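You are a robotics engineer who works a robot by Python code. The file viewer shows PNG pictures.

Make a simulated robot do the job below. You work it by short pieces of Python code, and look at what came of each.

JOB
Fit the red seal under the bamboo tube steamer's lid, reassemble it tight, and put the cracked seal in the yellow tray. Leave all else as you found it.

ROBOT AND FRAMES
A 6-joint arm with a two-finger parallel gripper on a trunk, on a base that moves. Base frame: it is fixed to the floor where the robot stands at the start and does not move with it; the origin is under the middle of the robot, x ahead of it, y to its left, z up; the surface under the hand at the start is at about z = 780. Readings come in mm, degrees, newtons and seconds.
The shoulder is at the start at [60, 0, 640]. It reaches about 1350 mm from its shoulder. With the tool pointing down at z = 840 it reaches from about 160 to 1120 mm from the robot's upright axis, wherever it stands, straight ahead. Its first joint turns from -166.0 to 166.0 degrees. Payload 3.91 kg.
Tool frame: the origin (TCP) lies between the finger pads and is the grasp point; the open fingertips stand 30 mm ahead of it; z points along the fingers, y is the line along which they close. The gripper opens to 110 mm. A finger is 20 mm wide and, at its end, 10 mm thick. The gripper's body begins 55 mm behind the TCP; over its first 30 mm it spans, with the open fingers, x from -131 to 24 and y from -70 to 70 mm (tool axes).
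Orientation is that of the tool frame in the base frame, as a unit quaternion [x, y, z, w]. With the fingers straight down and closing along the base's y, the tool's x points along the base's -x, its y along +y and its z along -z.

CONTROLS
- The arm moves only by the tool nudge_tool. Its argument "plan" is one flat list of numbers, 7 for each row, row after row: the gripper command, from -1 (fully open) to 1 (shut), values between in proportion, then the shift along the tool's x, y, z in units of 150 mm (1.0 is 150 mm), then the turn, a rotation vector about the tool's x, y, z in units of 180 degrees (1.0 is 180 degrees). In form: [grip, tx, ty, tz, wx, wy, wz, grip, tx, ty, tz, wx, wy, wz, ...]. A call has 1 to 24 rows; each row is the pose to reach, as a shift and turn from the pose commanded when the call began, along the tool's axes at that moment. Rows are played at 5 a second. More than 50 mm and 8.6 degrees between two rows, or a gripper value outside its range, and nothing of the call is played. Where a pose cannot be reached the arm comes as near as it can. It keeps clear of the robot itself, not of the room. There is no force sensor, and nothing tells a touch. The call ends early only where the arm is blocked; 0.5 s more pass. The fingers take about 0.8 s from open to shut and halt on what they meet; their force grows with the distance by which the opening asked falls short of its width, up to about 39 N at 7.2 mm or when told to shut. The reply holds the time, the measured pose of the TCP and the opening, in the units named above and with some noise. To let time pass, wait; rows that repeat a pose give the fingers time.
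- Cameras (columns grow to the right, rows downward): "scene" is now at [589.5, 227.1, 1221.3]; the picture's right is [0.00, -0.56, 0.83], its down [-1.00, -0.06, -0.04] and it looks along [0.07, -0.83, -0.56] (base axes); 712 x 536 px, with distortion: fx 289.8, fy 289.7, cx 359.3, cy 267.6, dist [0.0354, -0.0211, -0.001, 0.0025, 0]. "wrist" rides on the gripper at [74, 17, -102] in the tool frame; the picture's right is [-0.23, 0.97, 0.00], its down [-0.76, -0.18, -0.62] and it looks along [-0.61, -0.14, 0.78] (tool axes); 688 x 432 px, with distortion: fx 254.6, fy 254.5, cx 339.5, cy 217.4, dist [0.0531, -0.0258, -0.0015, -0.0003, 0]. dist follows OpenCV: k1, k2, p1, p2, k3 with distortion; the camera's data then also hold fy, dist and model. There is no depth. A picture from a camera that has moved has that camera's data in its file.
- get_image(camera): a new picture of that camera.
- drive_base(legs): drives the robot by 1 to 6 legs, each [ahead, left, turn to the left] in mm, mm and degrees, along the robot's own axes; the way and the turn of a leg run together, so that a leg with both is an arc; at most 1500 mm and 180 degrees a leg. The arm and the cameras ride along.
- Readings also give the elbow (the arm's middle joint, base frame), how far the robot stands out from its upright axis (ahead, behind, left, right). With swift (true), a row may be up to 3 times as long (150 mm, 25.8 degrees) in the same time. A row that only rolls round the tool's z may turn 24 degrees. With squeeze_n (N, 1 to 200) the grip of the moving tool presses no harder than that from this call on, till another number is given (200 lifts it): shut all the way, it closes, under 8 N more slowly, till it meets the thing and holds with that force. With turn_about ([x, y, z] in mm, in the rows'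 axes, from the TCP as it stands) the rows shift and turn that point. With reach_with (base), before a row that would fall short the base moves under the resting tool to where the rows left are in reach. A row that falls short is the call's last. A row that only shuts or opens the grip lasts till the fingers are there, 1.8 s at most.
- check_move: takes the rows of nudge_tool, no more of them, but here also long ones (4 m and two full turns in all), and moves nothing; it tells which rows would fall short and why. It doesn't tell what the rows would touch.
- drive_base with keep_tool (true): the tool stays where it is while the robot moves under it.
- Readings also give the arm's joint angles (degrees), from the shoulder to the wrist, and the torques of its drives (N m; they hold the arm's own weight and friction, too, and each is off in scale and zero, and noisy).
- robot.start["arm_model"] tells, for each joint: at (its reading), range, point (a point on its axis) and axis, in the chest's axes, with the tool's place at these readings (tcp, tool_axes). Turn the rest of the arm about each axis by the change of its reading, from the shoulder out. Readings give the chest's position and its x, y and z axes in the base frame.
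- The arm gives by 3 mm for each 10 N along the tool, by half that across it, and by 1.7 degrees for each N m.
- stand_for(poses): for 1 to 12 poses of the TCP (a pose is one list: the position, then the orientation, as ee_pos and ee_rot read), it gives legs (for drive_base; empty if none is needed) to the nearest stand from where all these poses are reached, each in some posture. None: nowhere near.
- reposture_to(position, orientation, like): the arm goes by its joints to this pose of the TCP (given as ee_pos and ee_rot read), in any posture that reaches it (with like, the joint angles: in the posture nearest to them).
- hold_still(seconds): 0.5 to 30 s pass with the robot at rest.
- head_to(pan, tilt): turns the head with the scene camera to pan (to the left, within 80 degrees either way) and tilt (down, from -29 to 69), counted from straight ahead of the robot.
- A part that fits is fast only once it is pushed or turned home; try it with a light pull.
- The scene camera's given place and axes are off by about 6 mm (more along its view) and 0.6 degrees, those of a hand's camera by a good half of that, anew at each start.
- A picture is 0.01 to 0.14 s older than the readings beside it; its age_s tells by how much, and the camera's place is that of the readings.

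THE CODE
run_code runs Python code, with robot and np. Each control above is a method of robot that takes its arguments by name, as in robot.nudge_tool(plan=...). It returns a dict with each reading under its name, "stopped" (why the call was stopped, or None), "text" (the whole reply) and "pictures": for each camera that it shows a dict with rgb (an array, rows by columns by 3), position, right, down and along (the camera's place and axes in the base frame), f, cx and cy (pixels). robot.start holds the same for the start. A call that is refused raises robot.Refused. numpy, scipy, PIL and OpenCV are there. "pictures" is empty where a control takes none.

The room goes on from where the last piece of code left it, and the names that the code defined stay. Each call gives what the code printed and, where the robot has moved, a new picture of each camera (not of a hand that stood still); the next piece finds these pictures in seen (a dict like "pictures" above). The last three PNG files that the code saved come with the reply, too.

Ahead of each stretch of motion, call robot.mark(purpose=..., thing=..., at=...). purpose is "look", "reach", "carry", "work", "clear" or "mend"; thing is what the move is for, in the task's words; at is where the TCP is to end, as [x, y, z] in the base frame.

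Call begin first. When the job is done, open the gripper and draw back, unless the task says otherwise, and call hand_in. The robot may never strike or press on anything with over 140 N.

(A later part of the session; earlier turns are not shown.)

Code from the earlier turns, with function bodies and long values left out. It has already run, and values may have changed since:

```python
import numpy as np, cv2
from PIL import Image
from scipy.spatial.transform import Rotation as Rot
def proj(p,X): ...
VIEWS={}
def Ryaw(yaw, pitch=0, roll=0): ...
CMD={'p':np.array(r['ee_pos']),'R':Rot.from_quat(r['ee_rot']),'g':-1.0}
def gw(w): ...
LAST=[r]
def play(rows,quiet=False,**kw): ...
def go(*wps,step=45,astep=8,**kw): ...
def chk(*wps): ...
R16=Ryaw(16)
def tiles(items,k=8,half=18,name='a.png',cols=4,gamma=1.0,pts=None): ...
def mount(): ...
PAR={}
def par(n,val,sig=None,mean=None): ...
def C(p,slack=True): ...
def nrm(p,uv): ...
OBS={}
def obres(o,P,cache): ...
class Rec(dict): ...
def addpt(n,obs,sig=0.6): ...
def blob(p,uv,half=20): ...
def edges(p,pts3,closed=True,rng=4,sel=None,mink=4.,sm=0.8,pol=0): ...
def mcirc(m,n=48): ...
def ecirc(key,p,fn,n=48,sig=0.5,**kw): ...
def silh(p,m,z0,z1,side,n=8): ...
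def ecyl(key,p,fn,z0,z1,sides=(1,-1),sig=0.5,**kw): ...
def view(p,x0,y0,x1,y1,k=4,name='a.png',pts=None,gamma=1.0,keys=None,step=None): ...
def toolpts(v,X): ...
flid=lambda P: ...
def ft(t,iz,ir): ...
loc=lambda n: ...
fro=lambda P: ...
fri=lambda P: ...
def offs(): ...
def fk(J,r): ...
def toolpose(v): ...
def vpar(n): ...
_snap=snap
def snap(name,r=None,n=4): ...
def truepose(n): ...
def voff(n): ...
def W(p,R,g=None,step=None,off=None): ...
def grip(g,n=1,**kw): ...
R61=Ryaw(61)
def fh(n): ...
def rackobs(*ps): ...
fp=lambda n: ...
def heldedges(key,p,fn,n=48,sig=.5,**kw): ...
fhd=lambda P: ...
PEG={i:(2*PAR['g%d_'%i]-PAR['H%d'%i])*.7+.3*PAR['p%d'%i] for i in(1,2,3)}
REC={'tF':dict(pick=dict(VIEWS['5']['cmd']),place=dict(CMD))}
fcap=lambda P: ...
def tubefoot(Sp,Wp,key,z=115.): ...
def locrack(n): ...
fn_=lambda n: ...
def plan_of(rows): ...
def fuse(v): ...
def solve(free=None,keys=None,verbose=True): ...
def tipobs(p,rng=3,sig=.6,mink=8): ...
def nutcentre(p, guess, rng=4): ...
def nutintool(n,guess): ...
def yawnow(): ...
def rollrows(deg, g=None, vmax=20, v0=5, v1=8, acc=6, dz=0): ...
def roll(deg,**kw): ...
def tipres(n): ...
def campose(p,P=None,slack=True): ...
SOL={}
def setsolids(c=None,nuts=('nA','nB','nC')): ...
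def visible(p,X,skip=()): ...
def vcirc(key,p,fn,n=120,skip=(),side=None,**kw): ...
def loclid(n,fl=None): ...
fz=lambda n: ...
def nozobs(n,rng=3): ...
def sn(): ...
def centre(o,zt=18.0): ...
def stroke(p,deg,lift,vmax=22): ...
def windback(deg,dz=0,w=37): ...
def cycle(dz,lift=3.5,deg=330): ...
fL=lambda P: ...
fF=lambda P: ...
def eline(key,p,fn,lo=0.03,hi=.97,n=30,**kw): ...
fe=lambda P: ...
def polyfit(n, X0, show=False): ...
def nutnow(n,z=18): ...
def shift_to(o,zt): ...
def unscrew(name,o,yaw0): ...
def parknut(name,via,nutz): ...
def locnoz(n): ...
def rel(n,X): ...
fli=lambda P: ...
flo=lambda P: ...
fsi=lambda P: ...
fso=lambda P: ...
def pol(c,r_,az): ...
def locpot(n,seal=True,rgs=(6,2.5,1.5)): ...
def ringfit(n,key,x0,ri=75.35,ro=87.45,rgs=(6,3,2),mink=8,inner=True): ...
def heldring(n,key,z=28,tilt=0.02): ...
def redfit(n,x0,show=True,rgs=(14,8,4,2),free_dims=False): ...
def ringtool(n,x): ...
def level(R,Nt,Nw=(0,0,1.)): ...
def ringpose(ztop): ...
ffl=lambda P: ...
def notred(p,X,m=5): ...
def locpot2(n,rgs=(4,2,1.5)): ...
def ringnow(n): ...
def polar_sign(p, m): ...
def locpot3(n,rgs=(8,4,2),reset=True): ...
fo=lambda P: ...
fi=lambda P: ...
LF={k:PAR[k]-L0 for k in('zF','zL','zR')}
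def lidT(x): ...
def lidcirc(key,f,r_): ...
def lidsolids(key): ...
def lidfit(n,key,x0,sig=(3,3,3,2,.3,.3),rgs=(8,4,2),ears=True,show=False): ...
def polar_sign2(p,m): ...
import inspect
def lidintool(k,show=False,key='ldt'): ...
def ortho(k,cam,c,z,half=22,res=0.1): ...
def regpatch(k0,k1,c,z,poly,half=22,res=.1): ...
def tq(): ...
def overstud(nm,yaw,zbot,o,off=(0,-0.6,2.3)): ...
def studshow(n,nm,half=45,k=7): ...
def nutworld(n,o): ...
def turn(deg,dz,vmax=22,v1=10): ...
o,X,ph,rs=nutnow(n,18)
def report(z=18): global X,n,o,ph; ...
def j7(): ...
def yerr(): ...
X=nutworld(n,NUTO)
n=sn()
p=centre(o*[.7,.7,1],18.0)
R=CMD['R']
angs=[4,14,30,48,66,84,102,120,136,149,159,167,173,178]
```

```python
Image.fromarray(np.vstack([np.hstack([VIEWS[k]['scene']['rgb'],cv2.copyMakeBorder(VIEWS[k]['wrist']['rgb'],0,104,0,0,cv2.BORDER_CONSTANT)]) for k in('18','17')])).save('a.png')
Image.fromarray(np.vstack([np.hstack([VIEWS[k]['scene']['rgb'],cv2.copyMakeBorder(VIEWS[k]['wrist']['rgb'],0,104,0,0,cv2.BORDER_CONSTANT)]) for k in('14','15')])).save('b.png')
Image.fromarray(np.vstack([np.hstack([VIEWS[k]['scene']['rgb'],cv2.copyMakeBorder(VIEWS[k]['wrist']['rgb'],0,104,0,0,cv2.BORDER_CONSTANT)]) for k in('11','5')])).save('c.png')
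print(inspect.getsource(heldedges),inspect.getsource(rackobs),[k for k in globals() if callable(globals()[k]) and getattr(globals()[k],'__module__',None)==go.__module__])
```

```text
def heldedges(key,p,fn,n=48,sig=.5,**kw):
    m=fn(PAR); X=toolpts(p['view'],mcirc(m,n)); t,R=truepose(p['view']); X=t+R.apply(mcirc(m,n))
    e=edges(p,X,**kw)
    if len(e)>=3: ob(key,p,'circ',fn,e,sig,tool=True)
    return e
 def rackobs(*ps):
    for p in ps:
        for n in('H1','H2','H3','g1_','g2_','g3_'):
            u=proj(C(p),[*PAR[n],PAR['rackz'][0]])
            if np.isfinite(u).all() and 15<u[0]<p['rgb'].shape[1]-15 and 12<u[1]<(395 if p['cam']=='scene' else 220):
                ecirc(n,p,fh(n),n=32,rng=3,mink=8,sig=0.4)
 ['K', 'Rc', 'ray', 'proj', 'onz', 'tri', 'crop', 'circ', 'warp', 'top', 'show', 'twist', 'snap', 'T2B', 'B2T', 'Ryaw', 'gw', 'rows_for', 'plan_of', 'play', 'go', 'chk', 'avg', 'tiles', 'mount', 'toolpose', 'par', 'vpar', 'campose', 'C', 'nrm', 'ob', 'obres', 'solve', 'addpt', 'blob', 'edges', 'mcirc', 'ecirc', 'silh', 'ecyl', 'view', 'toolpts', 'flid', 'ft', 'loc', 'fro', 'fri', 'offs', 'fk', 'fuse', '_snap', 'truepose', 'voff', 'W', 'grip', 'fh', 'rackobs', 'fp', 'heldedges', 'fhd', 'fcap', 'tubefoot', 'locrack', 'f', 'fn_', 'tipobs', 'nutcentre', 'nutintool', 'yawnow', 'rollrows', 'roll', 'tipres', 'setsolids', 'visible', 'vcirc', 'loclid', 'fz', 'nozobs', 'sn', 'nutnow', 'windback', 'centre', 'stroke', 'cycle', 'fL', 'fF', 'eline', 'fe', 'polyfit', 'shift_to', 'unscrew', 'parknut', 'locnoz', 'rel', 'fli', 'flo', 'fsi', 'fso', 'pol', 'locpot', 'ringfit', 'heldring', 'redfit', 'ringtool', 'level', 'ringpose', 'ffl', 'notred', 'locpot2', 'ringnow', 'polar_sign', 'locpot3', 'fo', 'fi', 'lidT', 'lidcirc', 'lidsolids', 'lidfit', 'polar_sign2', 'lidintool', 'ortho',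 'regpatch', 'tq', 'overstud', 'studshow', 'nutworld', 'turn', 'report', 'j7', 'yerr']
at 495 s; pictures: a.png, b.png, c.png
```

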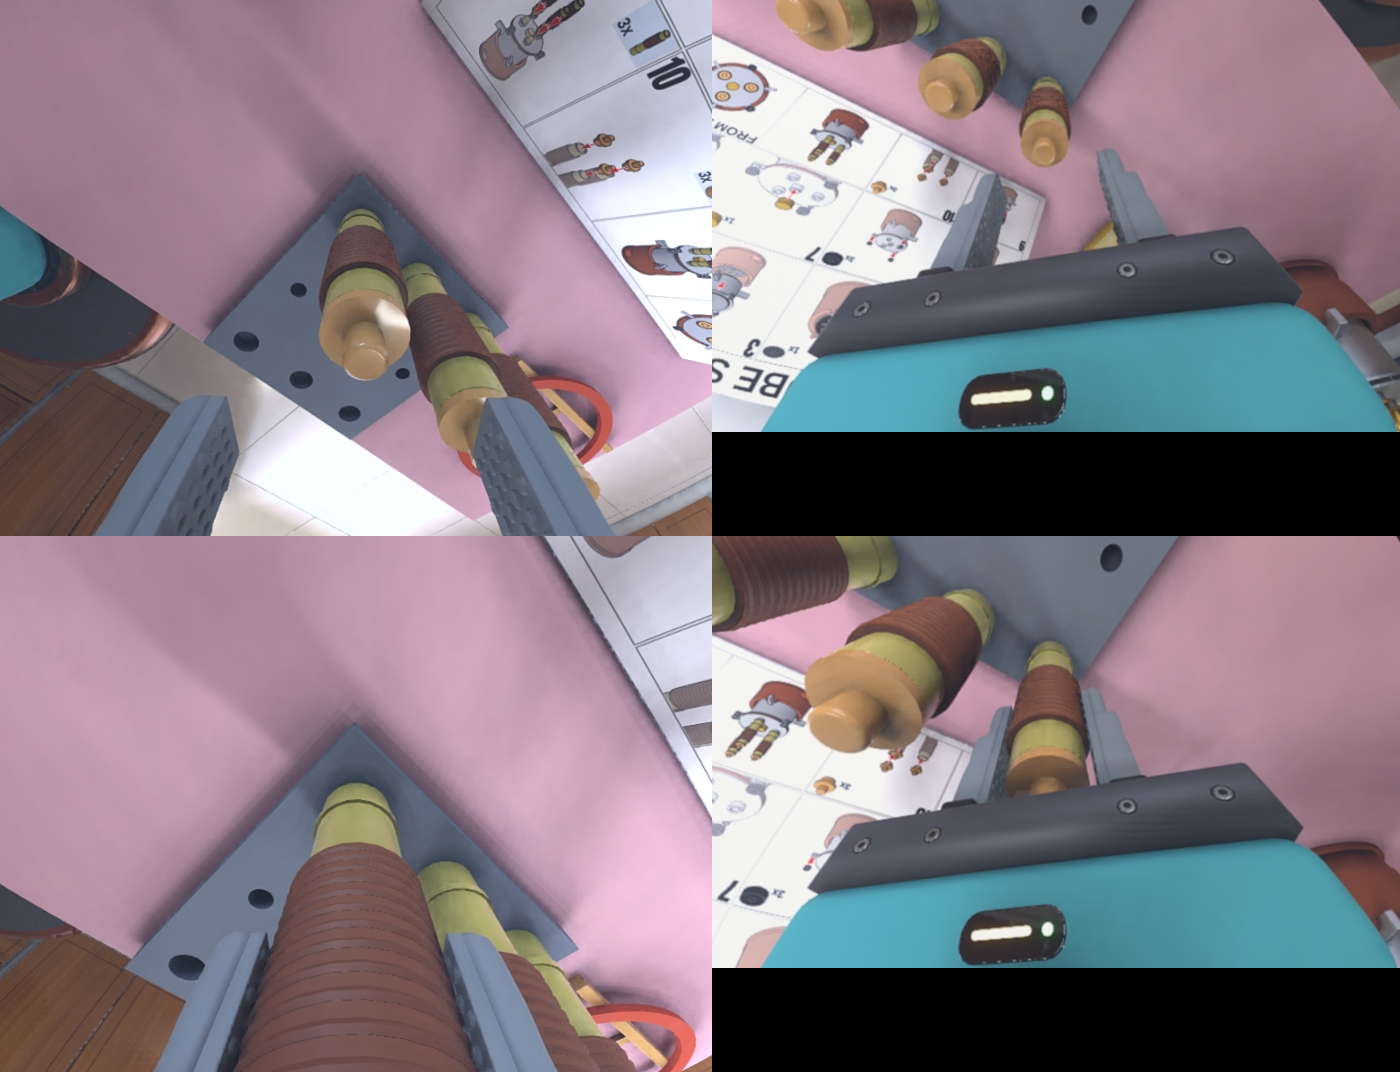

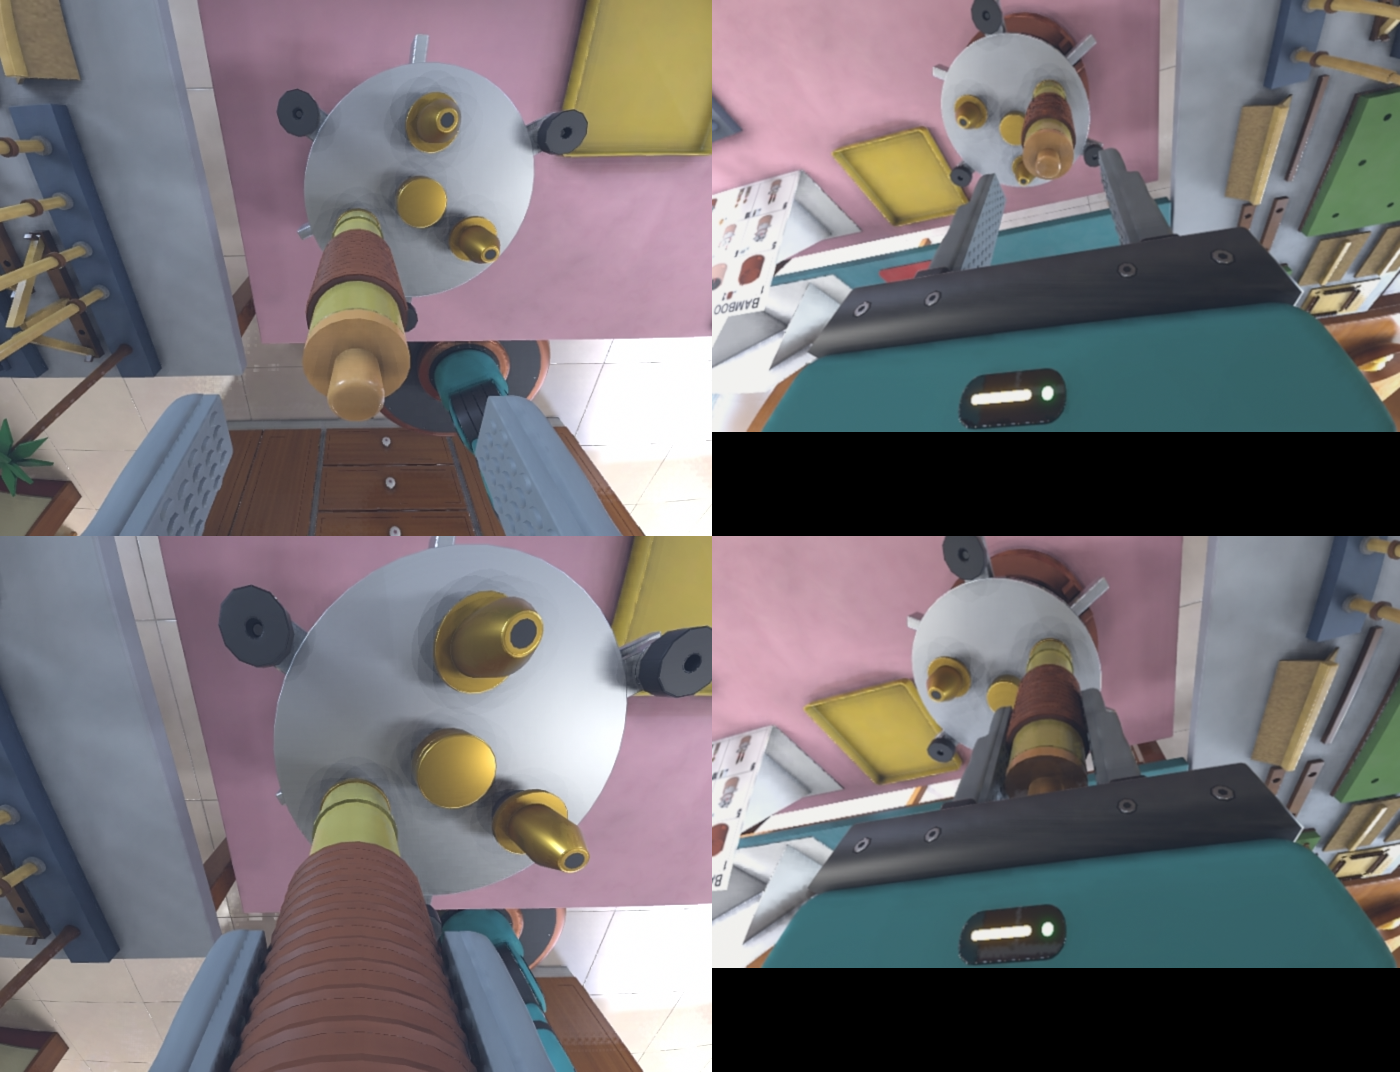

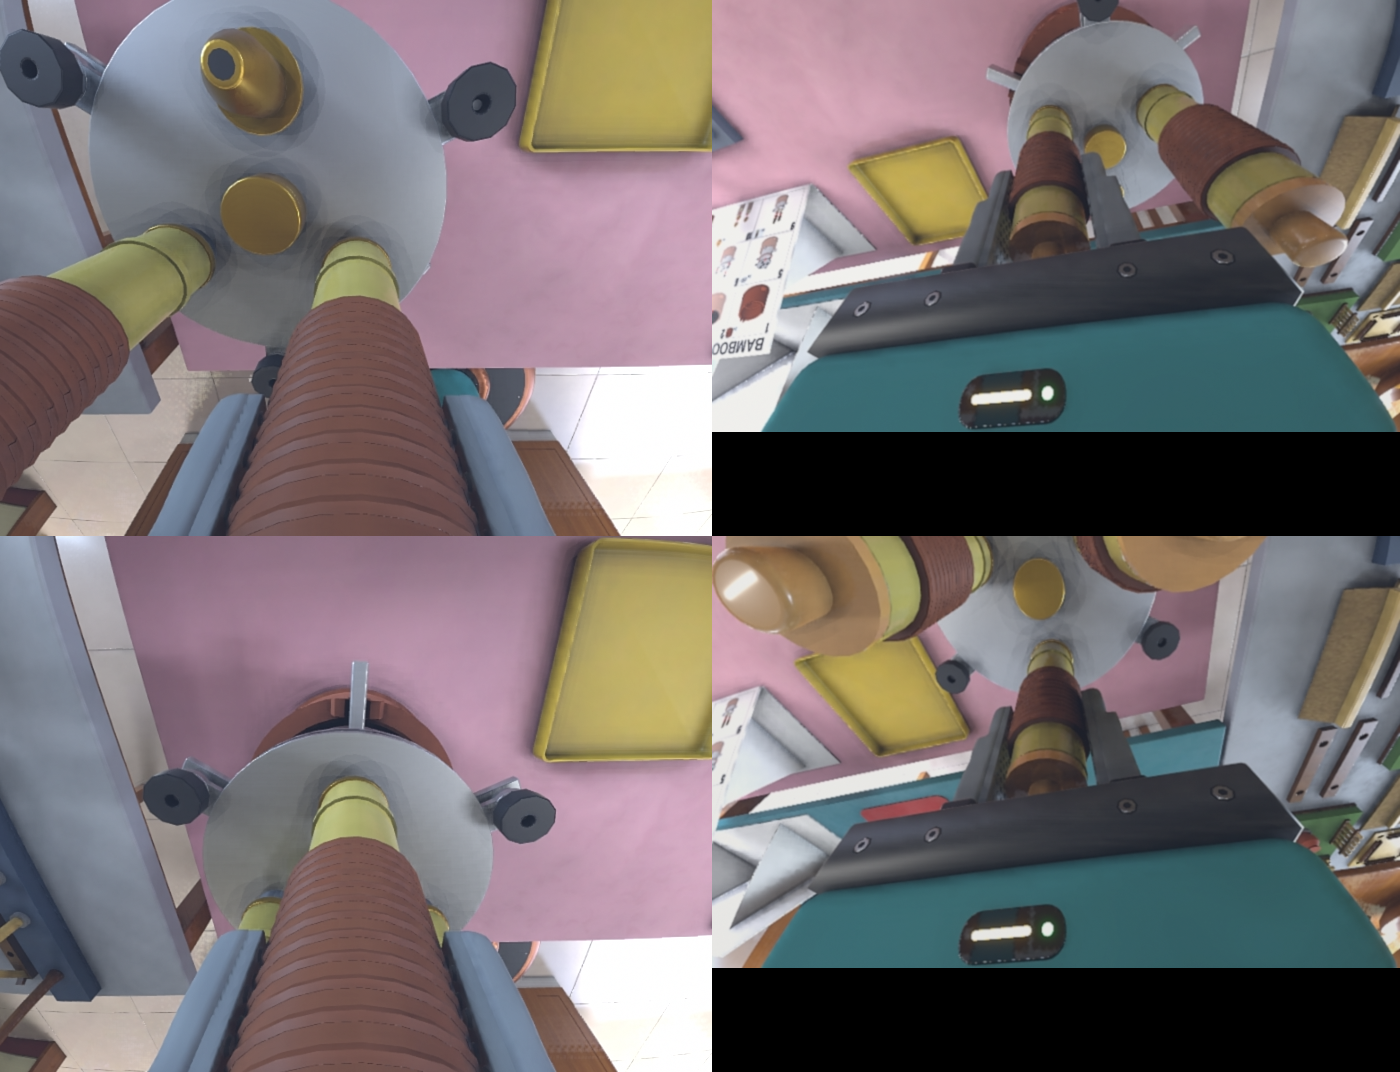

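```python
for k in('5','17','19','20','30',n):
    p=C(VIEWS[k]['scene']); t,R=truepose(k); print(k,VIEWS[k]['head'],rel(k,p['position']),R.inv().apply(p['along']))
print(robot.start['text'])
print(LAST[0]['text'])
```

```text
5 [0.0, 24.0] [-61.9   -0.5  -18.92] [ 0.4  -0.01  0.92]
17 [0.0, 24.0] [-62.27   0.   -18.92] [ 0.4  -0.01  0.92]
19 [0.0, 28.1] [-55.15  -1.39 -20.08] [ 0.46 -0.01  0.89]
20 [0.0, 28.1] [-55.04  -1.49 -20.08] [ 0.46 -0.01  0.89]
30 [0.0, 28.1] [-55.14  -1.41 -20.08] [ 0.46 -0.01  0.89]
145 [0.0, 28.1] [-53.84  -0.54 -20.08] [ 0.46 -0.01  0.89]
t: 0.0
ee_pos: [472.8, 304.1, 1145.1]
ee_rot: [0.0, 1.0, 0.0, 0.0]
width: 109.9
joint angles: [-36.5, -7.0, 0.0, 89.6, 0.0, 97.4, 36.5]
joint torques: [-0.9, -18.22, -0.03, -18.79, -0.37, -0.28, 0.07]
elbow: [38.5, -15.9, 1233.7]
robot x, y, heading: [-0.2, 1.0, 0.2]
stands out: [605.0, 305.0, 375.0, 305.0]
chest position: [60.6, 0.4, 639.3]
chest axes: [[1.0, 0.0, -0.0021], [0.0, 1.0, -0.0009], [0.0021, 0.0009, 1.0]]
head pan, tilt: [-55.9, -4.2]
t: 494.9
ee_pos: [720.7, -87.2, 947.5]
ee_rot: [-0.186, 0.983, 0.0, 0.0]
width: 40.2
joint angles: [-15.4, 4.8, 0.0, 97.6, 0.0, 77.4, 10.0]
joint torques: [-0.88, -30.83, -0.17, -19.53, -0.21, -0.25, 0.08]
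elbow: [251.0, -374.0, 1226.7]
joints allow a turn about the tool's z of: [160.0, -180.0]
robot x, y, heading: [114.7, -440.8, 16.2]
stands out: [795.0, 305.0, 305.0, 305.0]
chest position: [172.8, -422.5, 638.9]
chest axes: [[0.9607, 0.2776, -0.0034], [-0.2776, 0.9607, -0.0007], [0.003, 0.0016, 1.0]]
head pan, tilt: [0.0, 28.1]
at 495 s; pictures: none, as the robot has not moved
```

```python
r=robot.head_to(pan=0,tilt=24); LAST[0]=r; print(r['head pan, tilt'],r['stopped'])
p0=CMD['p'].copy(); R0=CMD['R']; tp=PEG[1]+[0,1]
robot.mark(purpose='reach',thing='bamboo tube',at=[tp[0],tp[1],833])
wps=[(p0+[0,0,28],R0,gw(42),28),([722,-170,1000],Ryaw(28),gw(50)),([735,-520,985],Ryaw(56),gw(58)),([tp[0],tp[1],950],R61,gw(58),35),([tp[0],tp[1],918],R61,gw(58),25)]
chk(*wps); go(*wps)
n=sn(); print(n,truepose(n)[0],voff(n),tq())
```

```text
[0.0, 24.1] None
18 every row is in reach
t 500.8 pos [745.8, -632.2, 920.2] err [0.15 1.95 2.2 ] [-0.1  -0.06  0.08] w 57.8 J [36.2, 2.2, 0.0, 103.4, 0.0, 74.2, -81.2] tq [-1.69, -27.6, -0.29, -19.41, -0.2, -0.19, 0.1] stop None
146 [ 746.39 -632.62  920.54] (array([0.74, 1.53, 2.54]), array([-0.15, -0.05,  0.08])) [ -1.7 -27.6  -0.3 -19.4  -0.2  -0.2   0.1]
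at 501 s; pictures: scene, wrist
```

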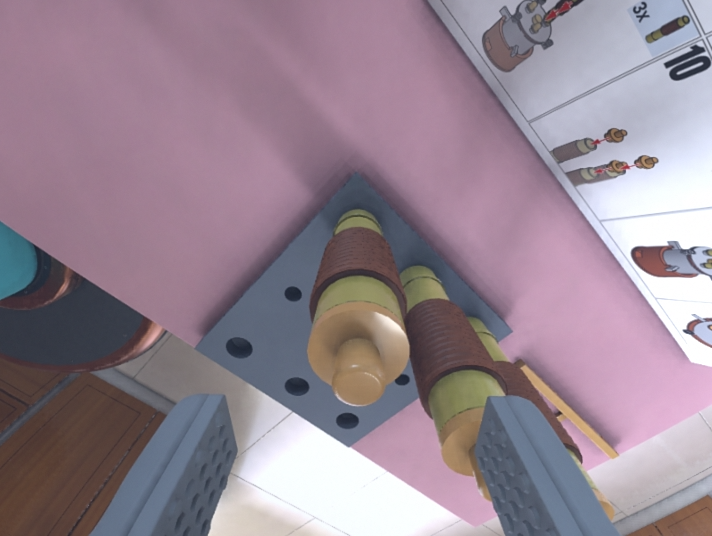

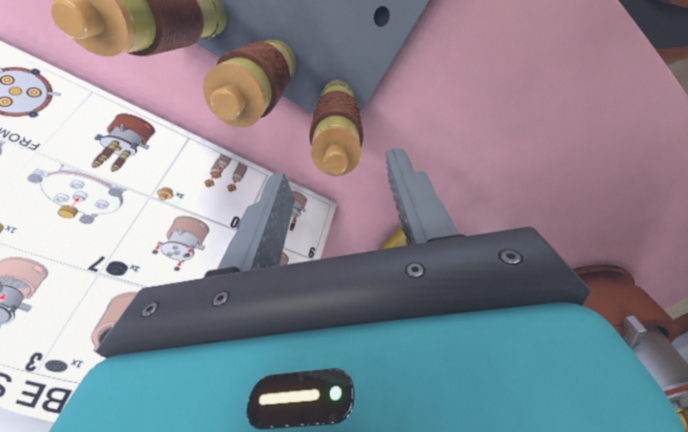

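```python
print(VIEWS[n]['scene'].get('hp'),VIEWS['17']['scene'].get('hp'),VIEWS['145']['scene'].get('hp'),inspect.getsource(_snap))
TZ=dict(foot=(0,16.4),wb=(62.5,20.3),wt=(123.3,20.3),cap=(145.3,16.93),knob=(159.75,7.26))
def tcirc(key,f):
    h,r_=TZ[f]
    def fn(P):
        x=P[key]; s=(h-115)/115.
        return [x[0]+x[3]*s,x[1]+x[4]*s,x[2]+h,r_,x[3]/115,x[4]/115]
    return fn
def tubefit(n,key,x0,show=True,rgs=(7,3,2),sig=(3,3,2,2,2),feats=('foot','wb','wt','cap','knob')):
    # x: axis point 115 above the foot, foot z, lean (mm per 115)
    par(key,x0,sig)
    for rg in rgs:
        for c in('scene','wrist'):
            p=VIEWS[n][c]; oc=C(p)['position']
            for f in feats:
                fn=tcirc(key,f); m=fn(PAR); Xc=mcirc(m,48); d=Xc[:,:2]-np.array(m[:2]); e=oc[:2]-Xc[:,:2]; cs=(d*e).sum(1)/np.linalg.norm(d,axis=1)/np.linalg.norm(e,axis=1)
                x=PAR[key]; sv=dict(SOL); SOL.clear()
                if f=='cap': SOL['k']=[x[0]+x[3]*.3,x[1]+x[4]*.3,x[2]+147,x[2]+162,9.5]
                if f in('foot',): SOL['k']=[x[0]-x[3]*.3,x[1]-x[4]*.3,x[2]+60,x[2]+125,22]
                ok=visible(p,Xc); SOL.clear(); SOL.update(sv)
                if f in('foot','wb','wt'): ok&=cs>.3
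                if f in('cap','knob'): ok&=(cs<-.05)|(f=='cap')
                ecirc(key+f,p,fn,n=48,rng=rg*(1 if c=='scene' else .7),mink=10,sel=lambda i,u:ok[i],sig=.5)
        solve(free=lambda m:m==key,verbose=False)
    res={k[0][len(key):]+k[2][0]:round(float(np.median(np.abs(obres(o_,PAR,{})))),2) for k,o_ in OBS.items() if k[1]==n and k[0].startswith(key)}
    for k in [k for k in OBS if k[1]==n and k[0].startswith(key)]: del OBS[k]
    pp=np.vstack([mcirc(tcirc(key,f)(PAR),32) for f in TZ])
    if show:
        cc=np.r_[PAR[key][:2],PAR[key][2]+105]
        tiles([(VIEWS[n][c],proj(C(VIEWS[n][c]),cc),proj(C(VIEWS[n][c]),pp)) for c in('scene','wrist')],k=3,half=110,cols=2)
    print('tube',PAR[key],res); return PAR[key].copy()
tubefit('14','tb',[*PAR['tL'],928,0,0],show=False)
tubefit('18','tb',[*PEG[1],717.5,0,0],show=False)
x=tubefit(n,'tb',[*PEG[1],717.5,0,0])
```

```text
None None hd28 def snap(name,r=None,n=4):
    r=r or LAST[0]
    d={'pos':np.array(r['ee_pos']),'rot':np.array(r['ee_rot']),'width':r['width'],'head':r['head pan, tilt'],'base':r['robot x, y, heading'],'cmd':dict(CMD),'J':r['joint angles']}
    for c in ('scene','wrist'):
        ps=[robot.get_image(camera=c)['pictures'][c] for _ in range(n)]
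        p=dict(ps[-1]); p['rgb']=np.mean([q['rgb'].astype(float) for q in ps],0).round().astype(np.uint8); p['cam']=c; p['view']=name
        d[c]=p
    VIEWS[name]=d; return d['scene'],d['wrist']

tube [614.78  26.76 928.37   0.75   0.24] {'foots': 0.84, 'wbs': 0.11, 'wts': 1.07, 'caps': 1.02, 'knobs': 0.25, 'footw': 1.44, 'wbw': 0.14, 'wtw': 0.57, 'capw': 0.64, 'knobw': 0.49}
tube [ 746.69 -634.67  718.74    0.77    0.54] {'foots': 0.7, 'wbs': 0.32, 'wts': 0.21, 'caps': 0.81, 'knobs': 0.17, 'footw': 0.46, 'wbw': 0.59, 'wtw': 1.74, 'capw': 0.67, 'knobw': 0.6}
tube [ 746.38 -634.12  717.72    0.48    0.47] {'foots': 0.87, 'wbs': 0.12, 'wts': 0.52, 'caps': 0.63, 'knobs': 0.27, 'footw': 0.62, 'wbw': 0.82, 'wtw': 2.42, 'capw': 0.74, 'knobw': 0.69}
at 501 s; pictures: a.png
```

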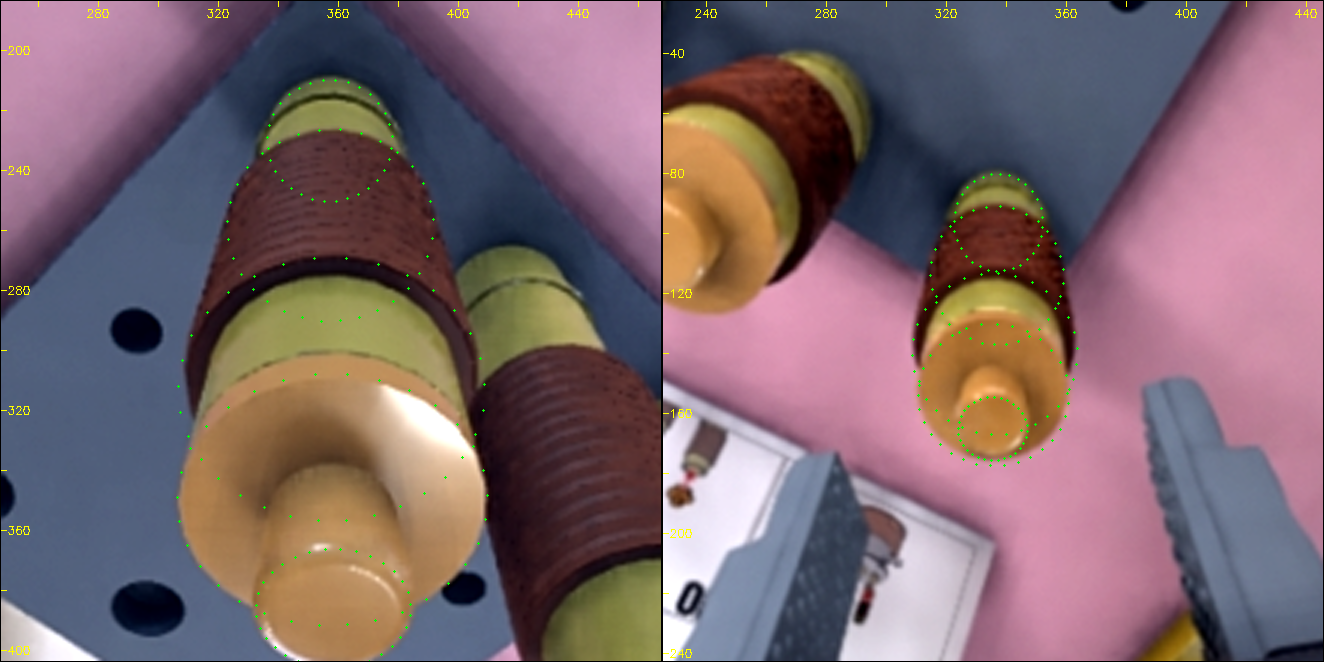

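```python
p=np.array([746.3,-634.4,831.0])
go((p+[0,0,30],R61,gw(56),30),(p,R61,gw(52),16))
n=sn(); print(n,truepose(n)[0],voff(n),tq()); print(rel(n,np.r_[746.2,-634.4,832.7])); print(tubefoot(VIEWS[n]['scene'],VIEWS[n]['wrist'],'f'+n))
```

```text
t 502.2 pos [747.7, -635.3, 833.9] err [ 1.4 -0.9  2.9] [0.08 0.31 0.08] w 52.1 J [36.3, 4.7, 0.0, 109.8, 0.0, 65.6, -81.3] tq [-0.63, -29.9, -0.06, -18.18, -0.2, -0.27, 0.05] stop None
147 [ 747.75 -634.75  834.64] (array([ 1.45, -0.35,  3.64]), array([0.02, 0.26, 0.12])) [ -0.6 -29.9  -0.1 -18.2  -0.2  -0.3   0. ]
[0.44 1.52 1.95]
[  1.09   0.88 116.17  17.1 ]
at 502 s; pictures: scene, wrist
```

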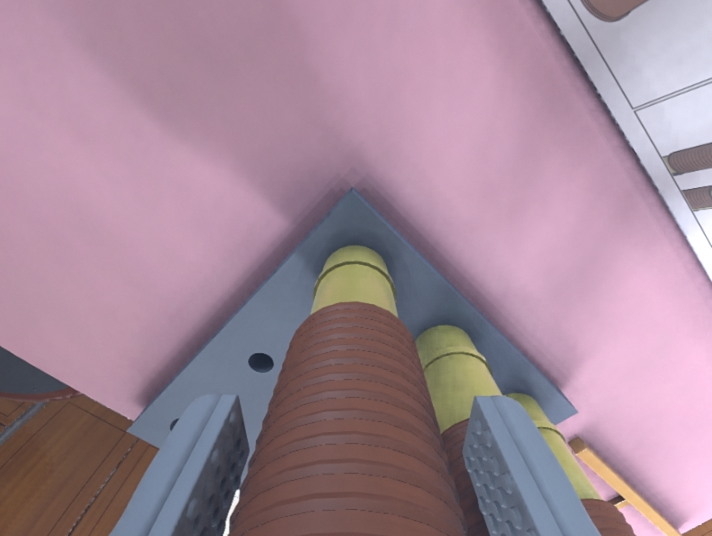

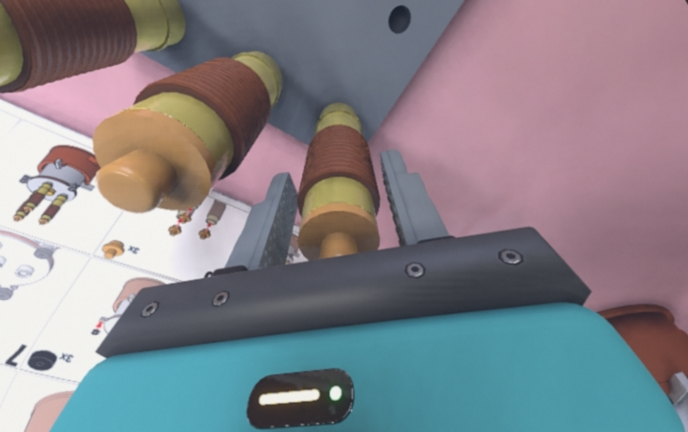

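```python
p=CMD['p']+R61.apply([0.6,1.0,1.0])
play([(p,R61,gw(44)),(p,R61,1.0),(p,R61,1.0)])
n=sn(); FO=tubefoot(VIEWS[n]['scene'],VIEWS[n]['wrist'],'f'+n)[:3]; print(n,truepose(n)[0],FO,LAST[0]['width'])
assert abs(LAST[0]['width']-39.2)<1 and np.hypot(*FO[:2])<3
LSH=np.array([0.3,-0.5])
def overnoz(t,zfoot,fo,off=(-0.3,-0.3,2.5)): return np.r_[PAR['z'+t[1]][:2]+LSH,zfoot]-R16.apply(fo)-np.array(off)
pH=overnoz('tL',970,FO)
robot.mark(purpose='carry',thing='bamboo tube',at=[614.1,26.4,1043])
p0=CMD['p']
wps=[(p0+[0,0,28],R61,1.0,20),(p0+[-4,25,110],Ryaw(57),1.0),([690,-370,1065],Ryaw(38),1.0),([632,-70,1118],Ryaw(20),1.0),(pH+[0,-3,24],R16,1.0,35),(pH,R16,1.0,16)]
chk(*wps); go(*wps)
n=sn(); print(n,truepose(n)[0],voff(n),tq())
```

```text
t 503.1 pos [745.1, -635.1, 834.4] err [-0.03 -0.66  4.4 ] [ 0.06 -0.1   0.02] w 38.9 J [36.4, 4.5, 0.0, 110.1, 0.0, 65.1, -81.4] tq [-0.95, -27.75, -0.14, -16.63, -0.17, -0.34, 0.07] stop None
148 [ 745.88 -635.08  834.04] [  0.56   0.48 115.97] 38.9
22 every row is in reach
t 508.8 pos [613.3, 26.7, 1086.0] err [-1.74  0.32  2.53] [-0.21 -0.15 -0.13] w 38.9 J [-29.4, 3.5, 0.0, 84.6, -0.2, 91.8, 29.6] tq [-1.14, -30.13, -0.4, -19.42, -0.4, -0.37, 0.07] stop None
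149 [ 614.59   26.63 1085.92] (array([-0.45,  0.25,  2.45]), array([-0.23, -0.07, -0.1 ])) [ -1.1 -30.1  -0.4 -19.4  -0.4  -0.4   0.1]
at 509 s; pictures: scene, wrist
```

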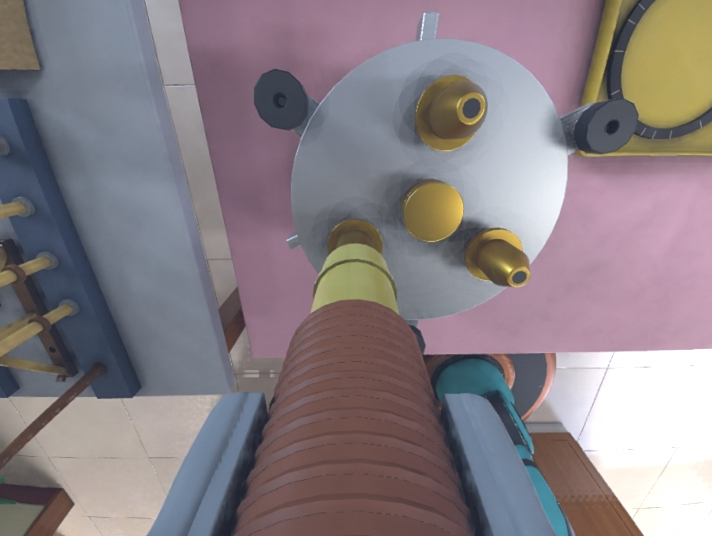

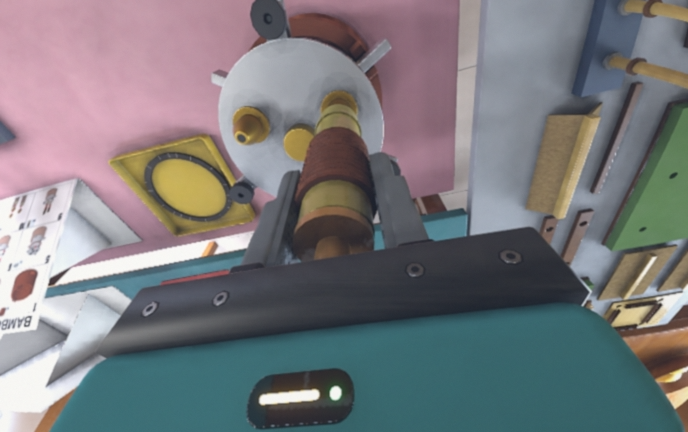

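```python
EXTRA={}
_lidsolids=lidsolids if '_lidsolids' not in globals() else _lidsolids
def lidsolids(key):
    _lidsolids(key); SOL.update(EXTRA)
    for k in('nA','nB','nC'): SOL[k]=[*PAR[k][:2],905,931,17]
def nozcheck(n,t,placed=(),show=True):
    tt,R=truepose(n); fo=tubefoot(VIEWS[n]['scene'],VIEWS[n]['wrist'],'f'+n); F=tt+R.apply(fo[:3])
    EXTRA.clear(); EXTRA['h1']=[*F[:2],F[2]-1,F[2]+165,19.5]; EXTRA['h2']=[*tt[:2],F[2]+60,F[2]+126,23.5]
    for q in placed: EXTRA[q+'1']=[*PAR[q],925,1090,20]; EXTRA[q+'2']=[*PAR[q],988,1054,24]
    x=lidfit(n,'ldn',[649.6,-11.9,912.5,0,0,0],sig=(3,3,1,1,.15,.15),rgs=(5,3,2),ears=False)
    tl,Rl=lidT(x); N=tl+Rl.apply(LF['z'+t[1]])
    print('foot in tool',fo,'world',F,'nozzle tip',N,'foot-nozzle',F-N)
    if show:
        pp=np.vstack([mcirc([*N[:2],x[2]+15.6,17.3],40),mcirc([*F,fo[3]],40),mcirc(lidcirc('ldn','rim',88.8)(PAR),120),mcirc(lidcirc('ldn','cap',17.8)(PAR),30)])
        tiles([(VIEWS[n][c],proj(C(VIEWS[n][c]),np.r_[N[:2],945]),proj(C(VIEWS[n][c]),pp)) for c in('scene','wrist')],k=5,half=65,cols=2)
    return F,N,x
F,N,x=nozcheck(n,'tL')
_=nozcheck('15','tL',show=False)
```

```text
lid [649.63 -11.33 912.49   0.16   0.05  -0.04] {'zFs': 1.23, 'zRs': 0.99, 'rims': 0.3, 'caps': 0.41, 'zRw': 0.77, 'rimw': 0.3, 'capw': 0.5}
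foot in tool [  0.49   0.54 115.98  17.04] world [614.11  26.55 969.95] nozzle tip [613.93  26.88 960.86] foot-nozzle [ 0.18 -0.33  9.09]
lid [648.87 -10.3  912.62  -0.2   -0.05  -0.11] {'zFs': 0.88, 'zRs': 0.27, 'rims': 0.35, 'caps': 0.47, 'zRw': 1.0, 'rimw': 0.25, 'capw': 0.14}
foot in tool [  1.14   0.37 114.95  16.37] world [614.02  27.47 927.73] nozzle tip [613.35  28.22 960.87] foot-nozzle [  0.67  -0.75 -33.13]
at 509 s; pictures: a.png
```

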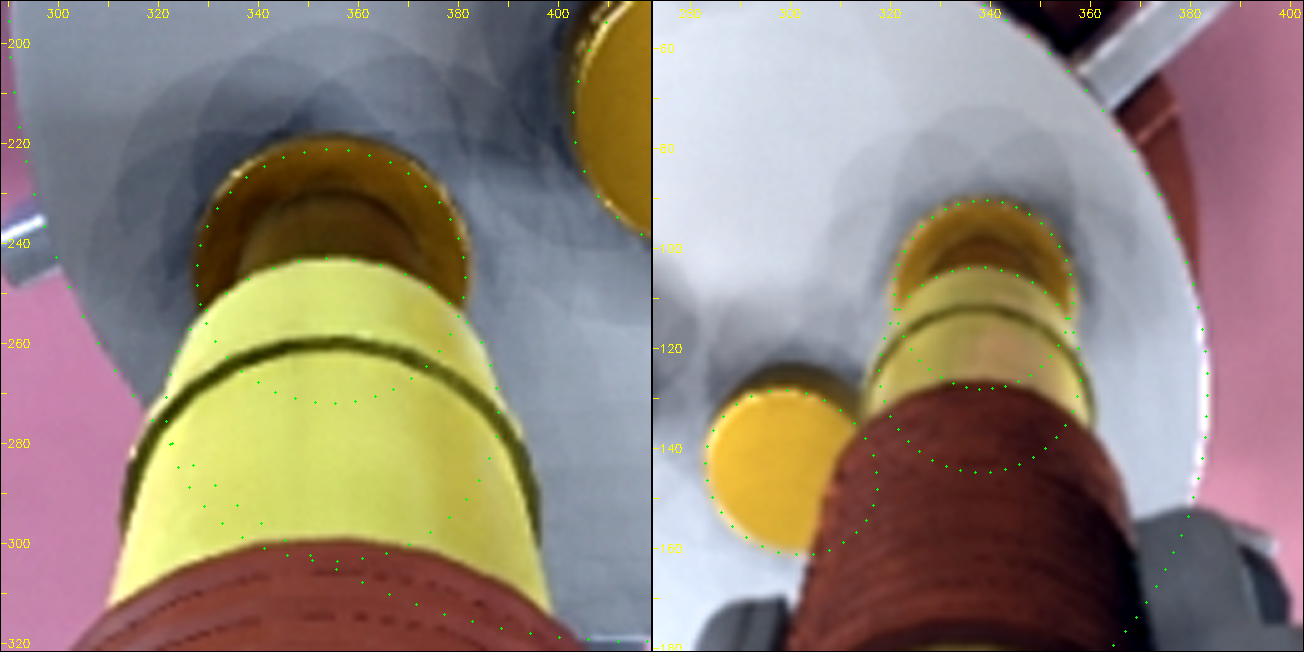

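```python
p=CMD['p']+[0.2,0,-(F[2]-927.7)]
go((p+[0,0,10],R16,1.0,12),(p+[0,0,-3],R16,1.0,5))
n=sn(); print(n,truepose(n)[0],voff(n),tq()); F,N,x=nozcheck(n,'tL')
```

```text
t 510.3 pos [614.3, 26.2, 1044.7] err [-0.94 -0.18  6.47] [ 0.18 -0.44 -0.02] w 38.9 J [-29.4, 3.0, 0.0, 89.5, -0.2, 87.0, 29.6] tq [-1.16, -23.13, -0.34, -13.27, -0.2, 0.37, 0.05] stop None
150 [ 614.04   26.06 1044.78] (array([-1.19, -0.32,  6.56]), array([ 0.14, -0.43, -0.08])) [ -1.2 -23.1  -0.3 -13.3  -0.2   0.4   0. ]
lid [649.53 -10.72 912.32  -0.42  -0.03  -0.17] {'zFs': 1.03, 'zRs': 0.52, 'rims': 0.34, 'caps': 0.52, 'zRw': 0.89, 'rimw': 0.21, 'capw': 0.24}
foot in tool [  0.14   0.75 115.68  16.74] world [614.58  27.03 929.1 ] nozzle tip [614.1   27.92 960.54] foot-nozzle [  0.48  -0.89 -31.44]
at 510 s; pictures: scene, wrist, a.png
```

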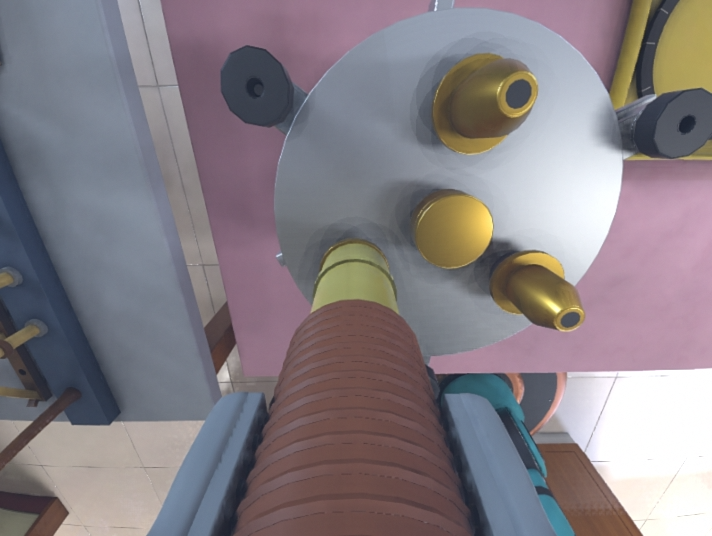

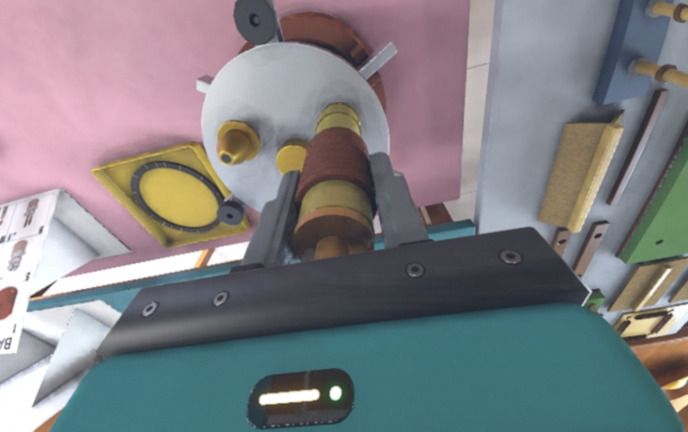

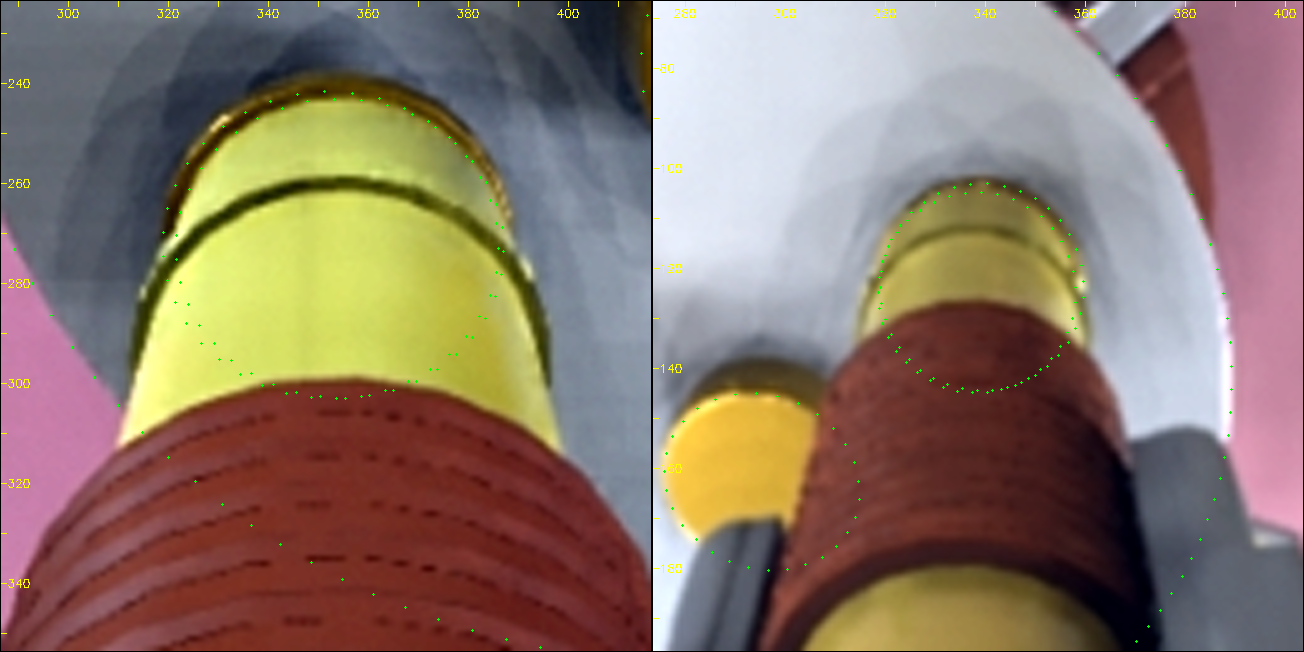

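```python
def cmpfoot(a,b):
    it=[]
    for k in(a,b):
        t,R=truepose(k)
        for c,dx in(('scene',-13),('wrist',13)): it.append((VIEWS[k][c],proj(C(VIEWS[k][c]),t+R.apply([dx,0,112])),[]))
    tiles(it,k=7,half=42,cols=2)
cmpfoot('15',n)
for k in('15',n):
    t,R=truepose(k); tubefit(k,'tb',[*t[:2],928,0,0],show=False,feats=('foot','wb','wt'),rgs=(3,2,2))
```

```text
tube [614.53  27.53 927.95   0.54  -0.09] {'foots': 0.07, 'wbs': 0.23, 'footw': 0.09, 'wbw': 0.08}
tube [614.52  25.84 928.04   0.37  -1.33] {'foots': 0.72, 'wbs': 0.25, 'footw': 0.14, 'wbw': 1.18, 'wtw': 0.36}
at 510 s; pictures: a.png
```

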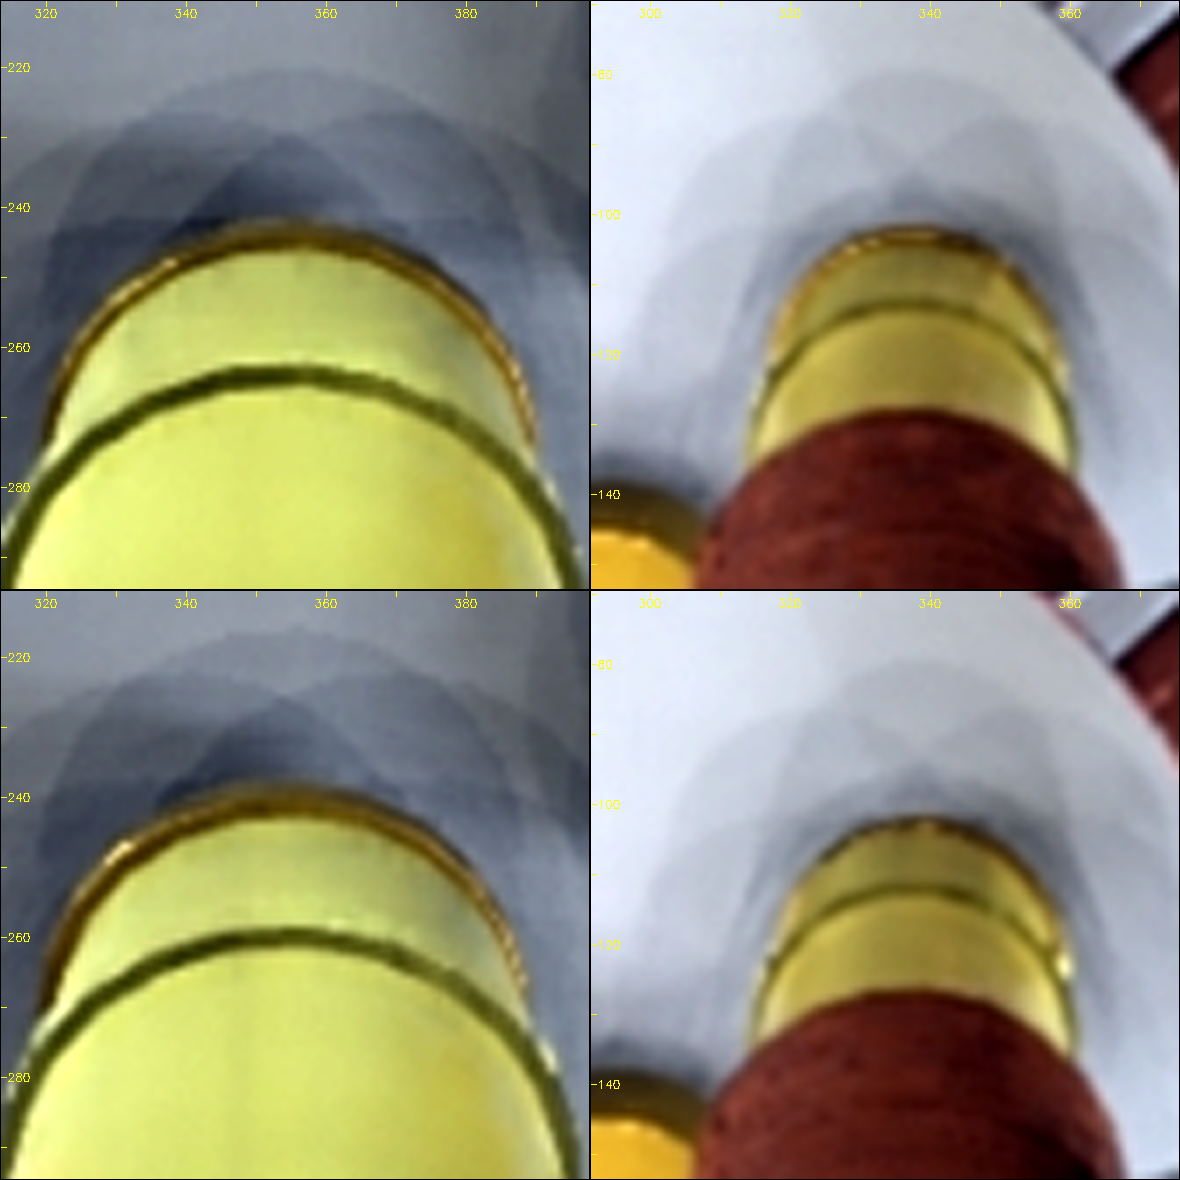

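```python
robot.mark(purpose='work',thing='bamboo tube',at=[614.1,26.4,1043.5])
pP=CMD['p'].copy()
go((pP+[0,0,-3.5],R16,1.0,2))
n=sn(); print(n,truepose(n)[0],voff(n),tq()); F,N,x=nozcheck(n,'tL',show=False); cmpfoot('150',n)
```

```text
t 511.0 pos [614.7, 25.7, 1044.7] err [-0.54 -0.68  9.97] [ 0.26 -0.2  -0.02] w 38.9 J [-29.2, 3.0, 0.0, 89.5, 0.1, 86.9, 29.4] tq [-0.03, -17.09, 0.03, -7.86, -0.9, 0.37, 0.07] stop None
151 [ 615.08   25.18 1044.15] (array([-0.16, -1.19,  9.43]), array([ 0.3 , -0.18, -0.05])) [ -0.  -17.1   0.   -7.9  -0.9   0.4   0.1]
lid [650.01 -11.21 911.78  -0.32  -0.06  -0.14] {'zFs': 1.07, 'zRs': 0.68, 'rims': 0.33, 'caps': 0.43, 'zRw': 0.89, 'rimw': 0.17, 'capw': 0.37}
foot in tool [ -0.46   0.6  115.01  16.41] world [615.71  26.5  929.15] nozzle tip [614.54  27.39 960.  ] foot-nozzle [  1.17  -0.9  -30.86]
at 511 s; pictures: scene, wrist, a.png
```

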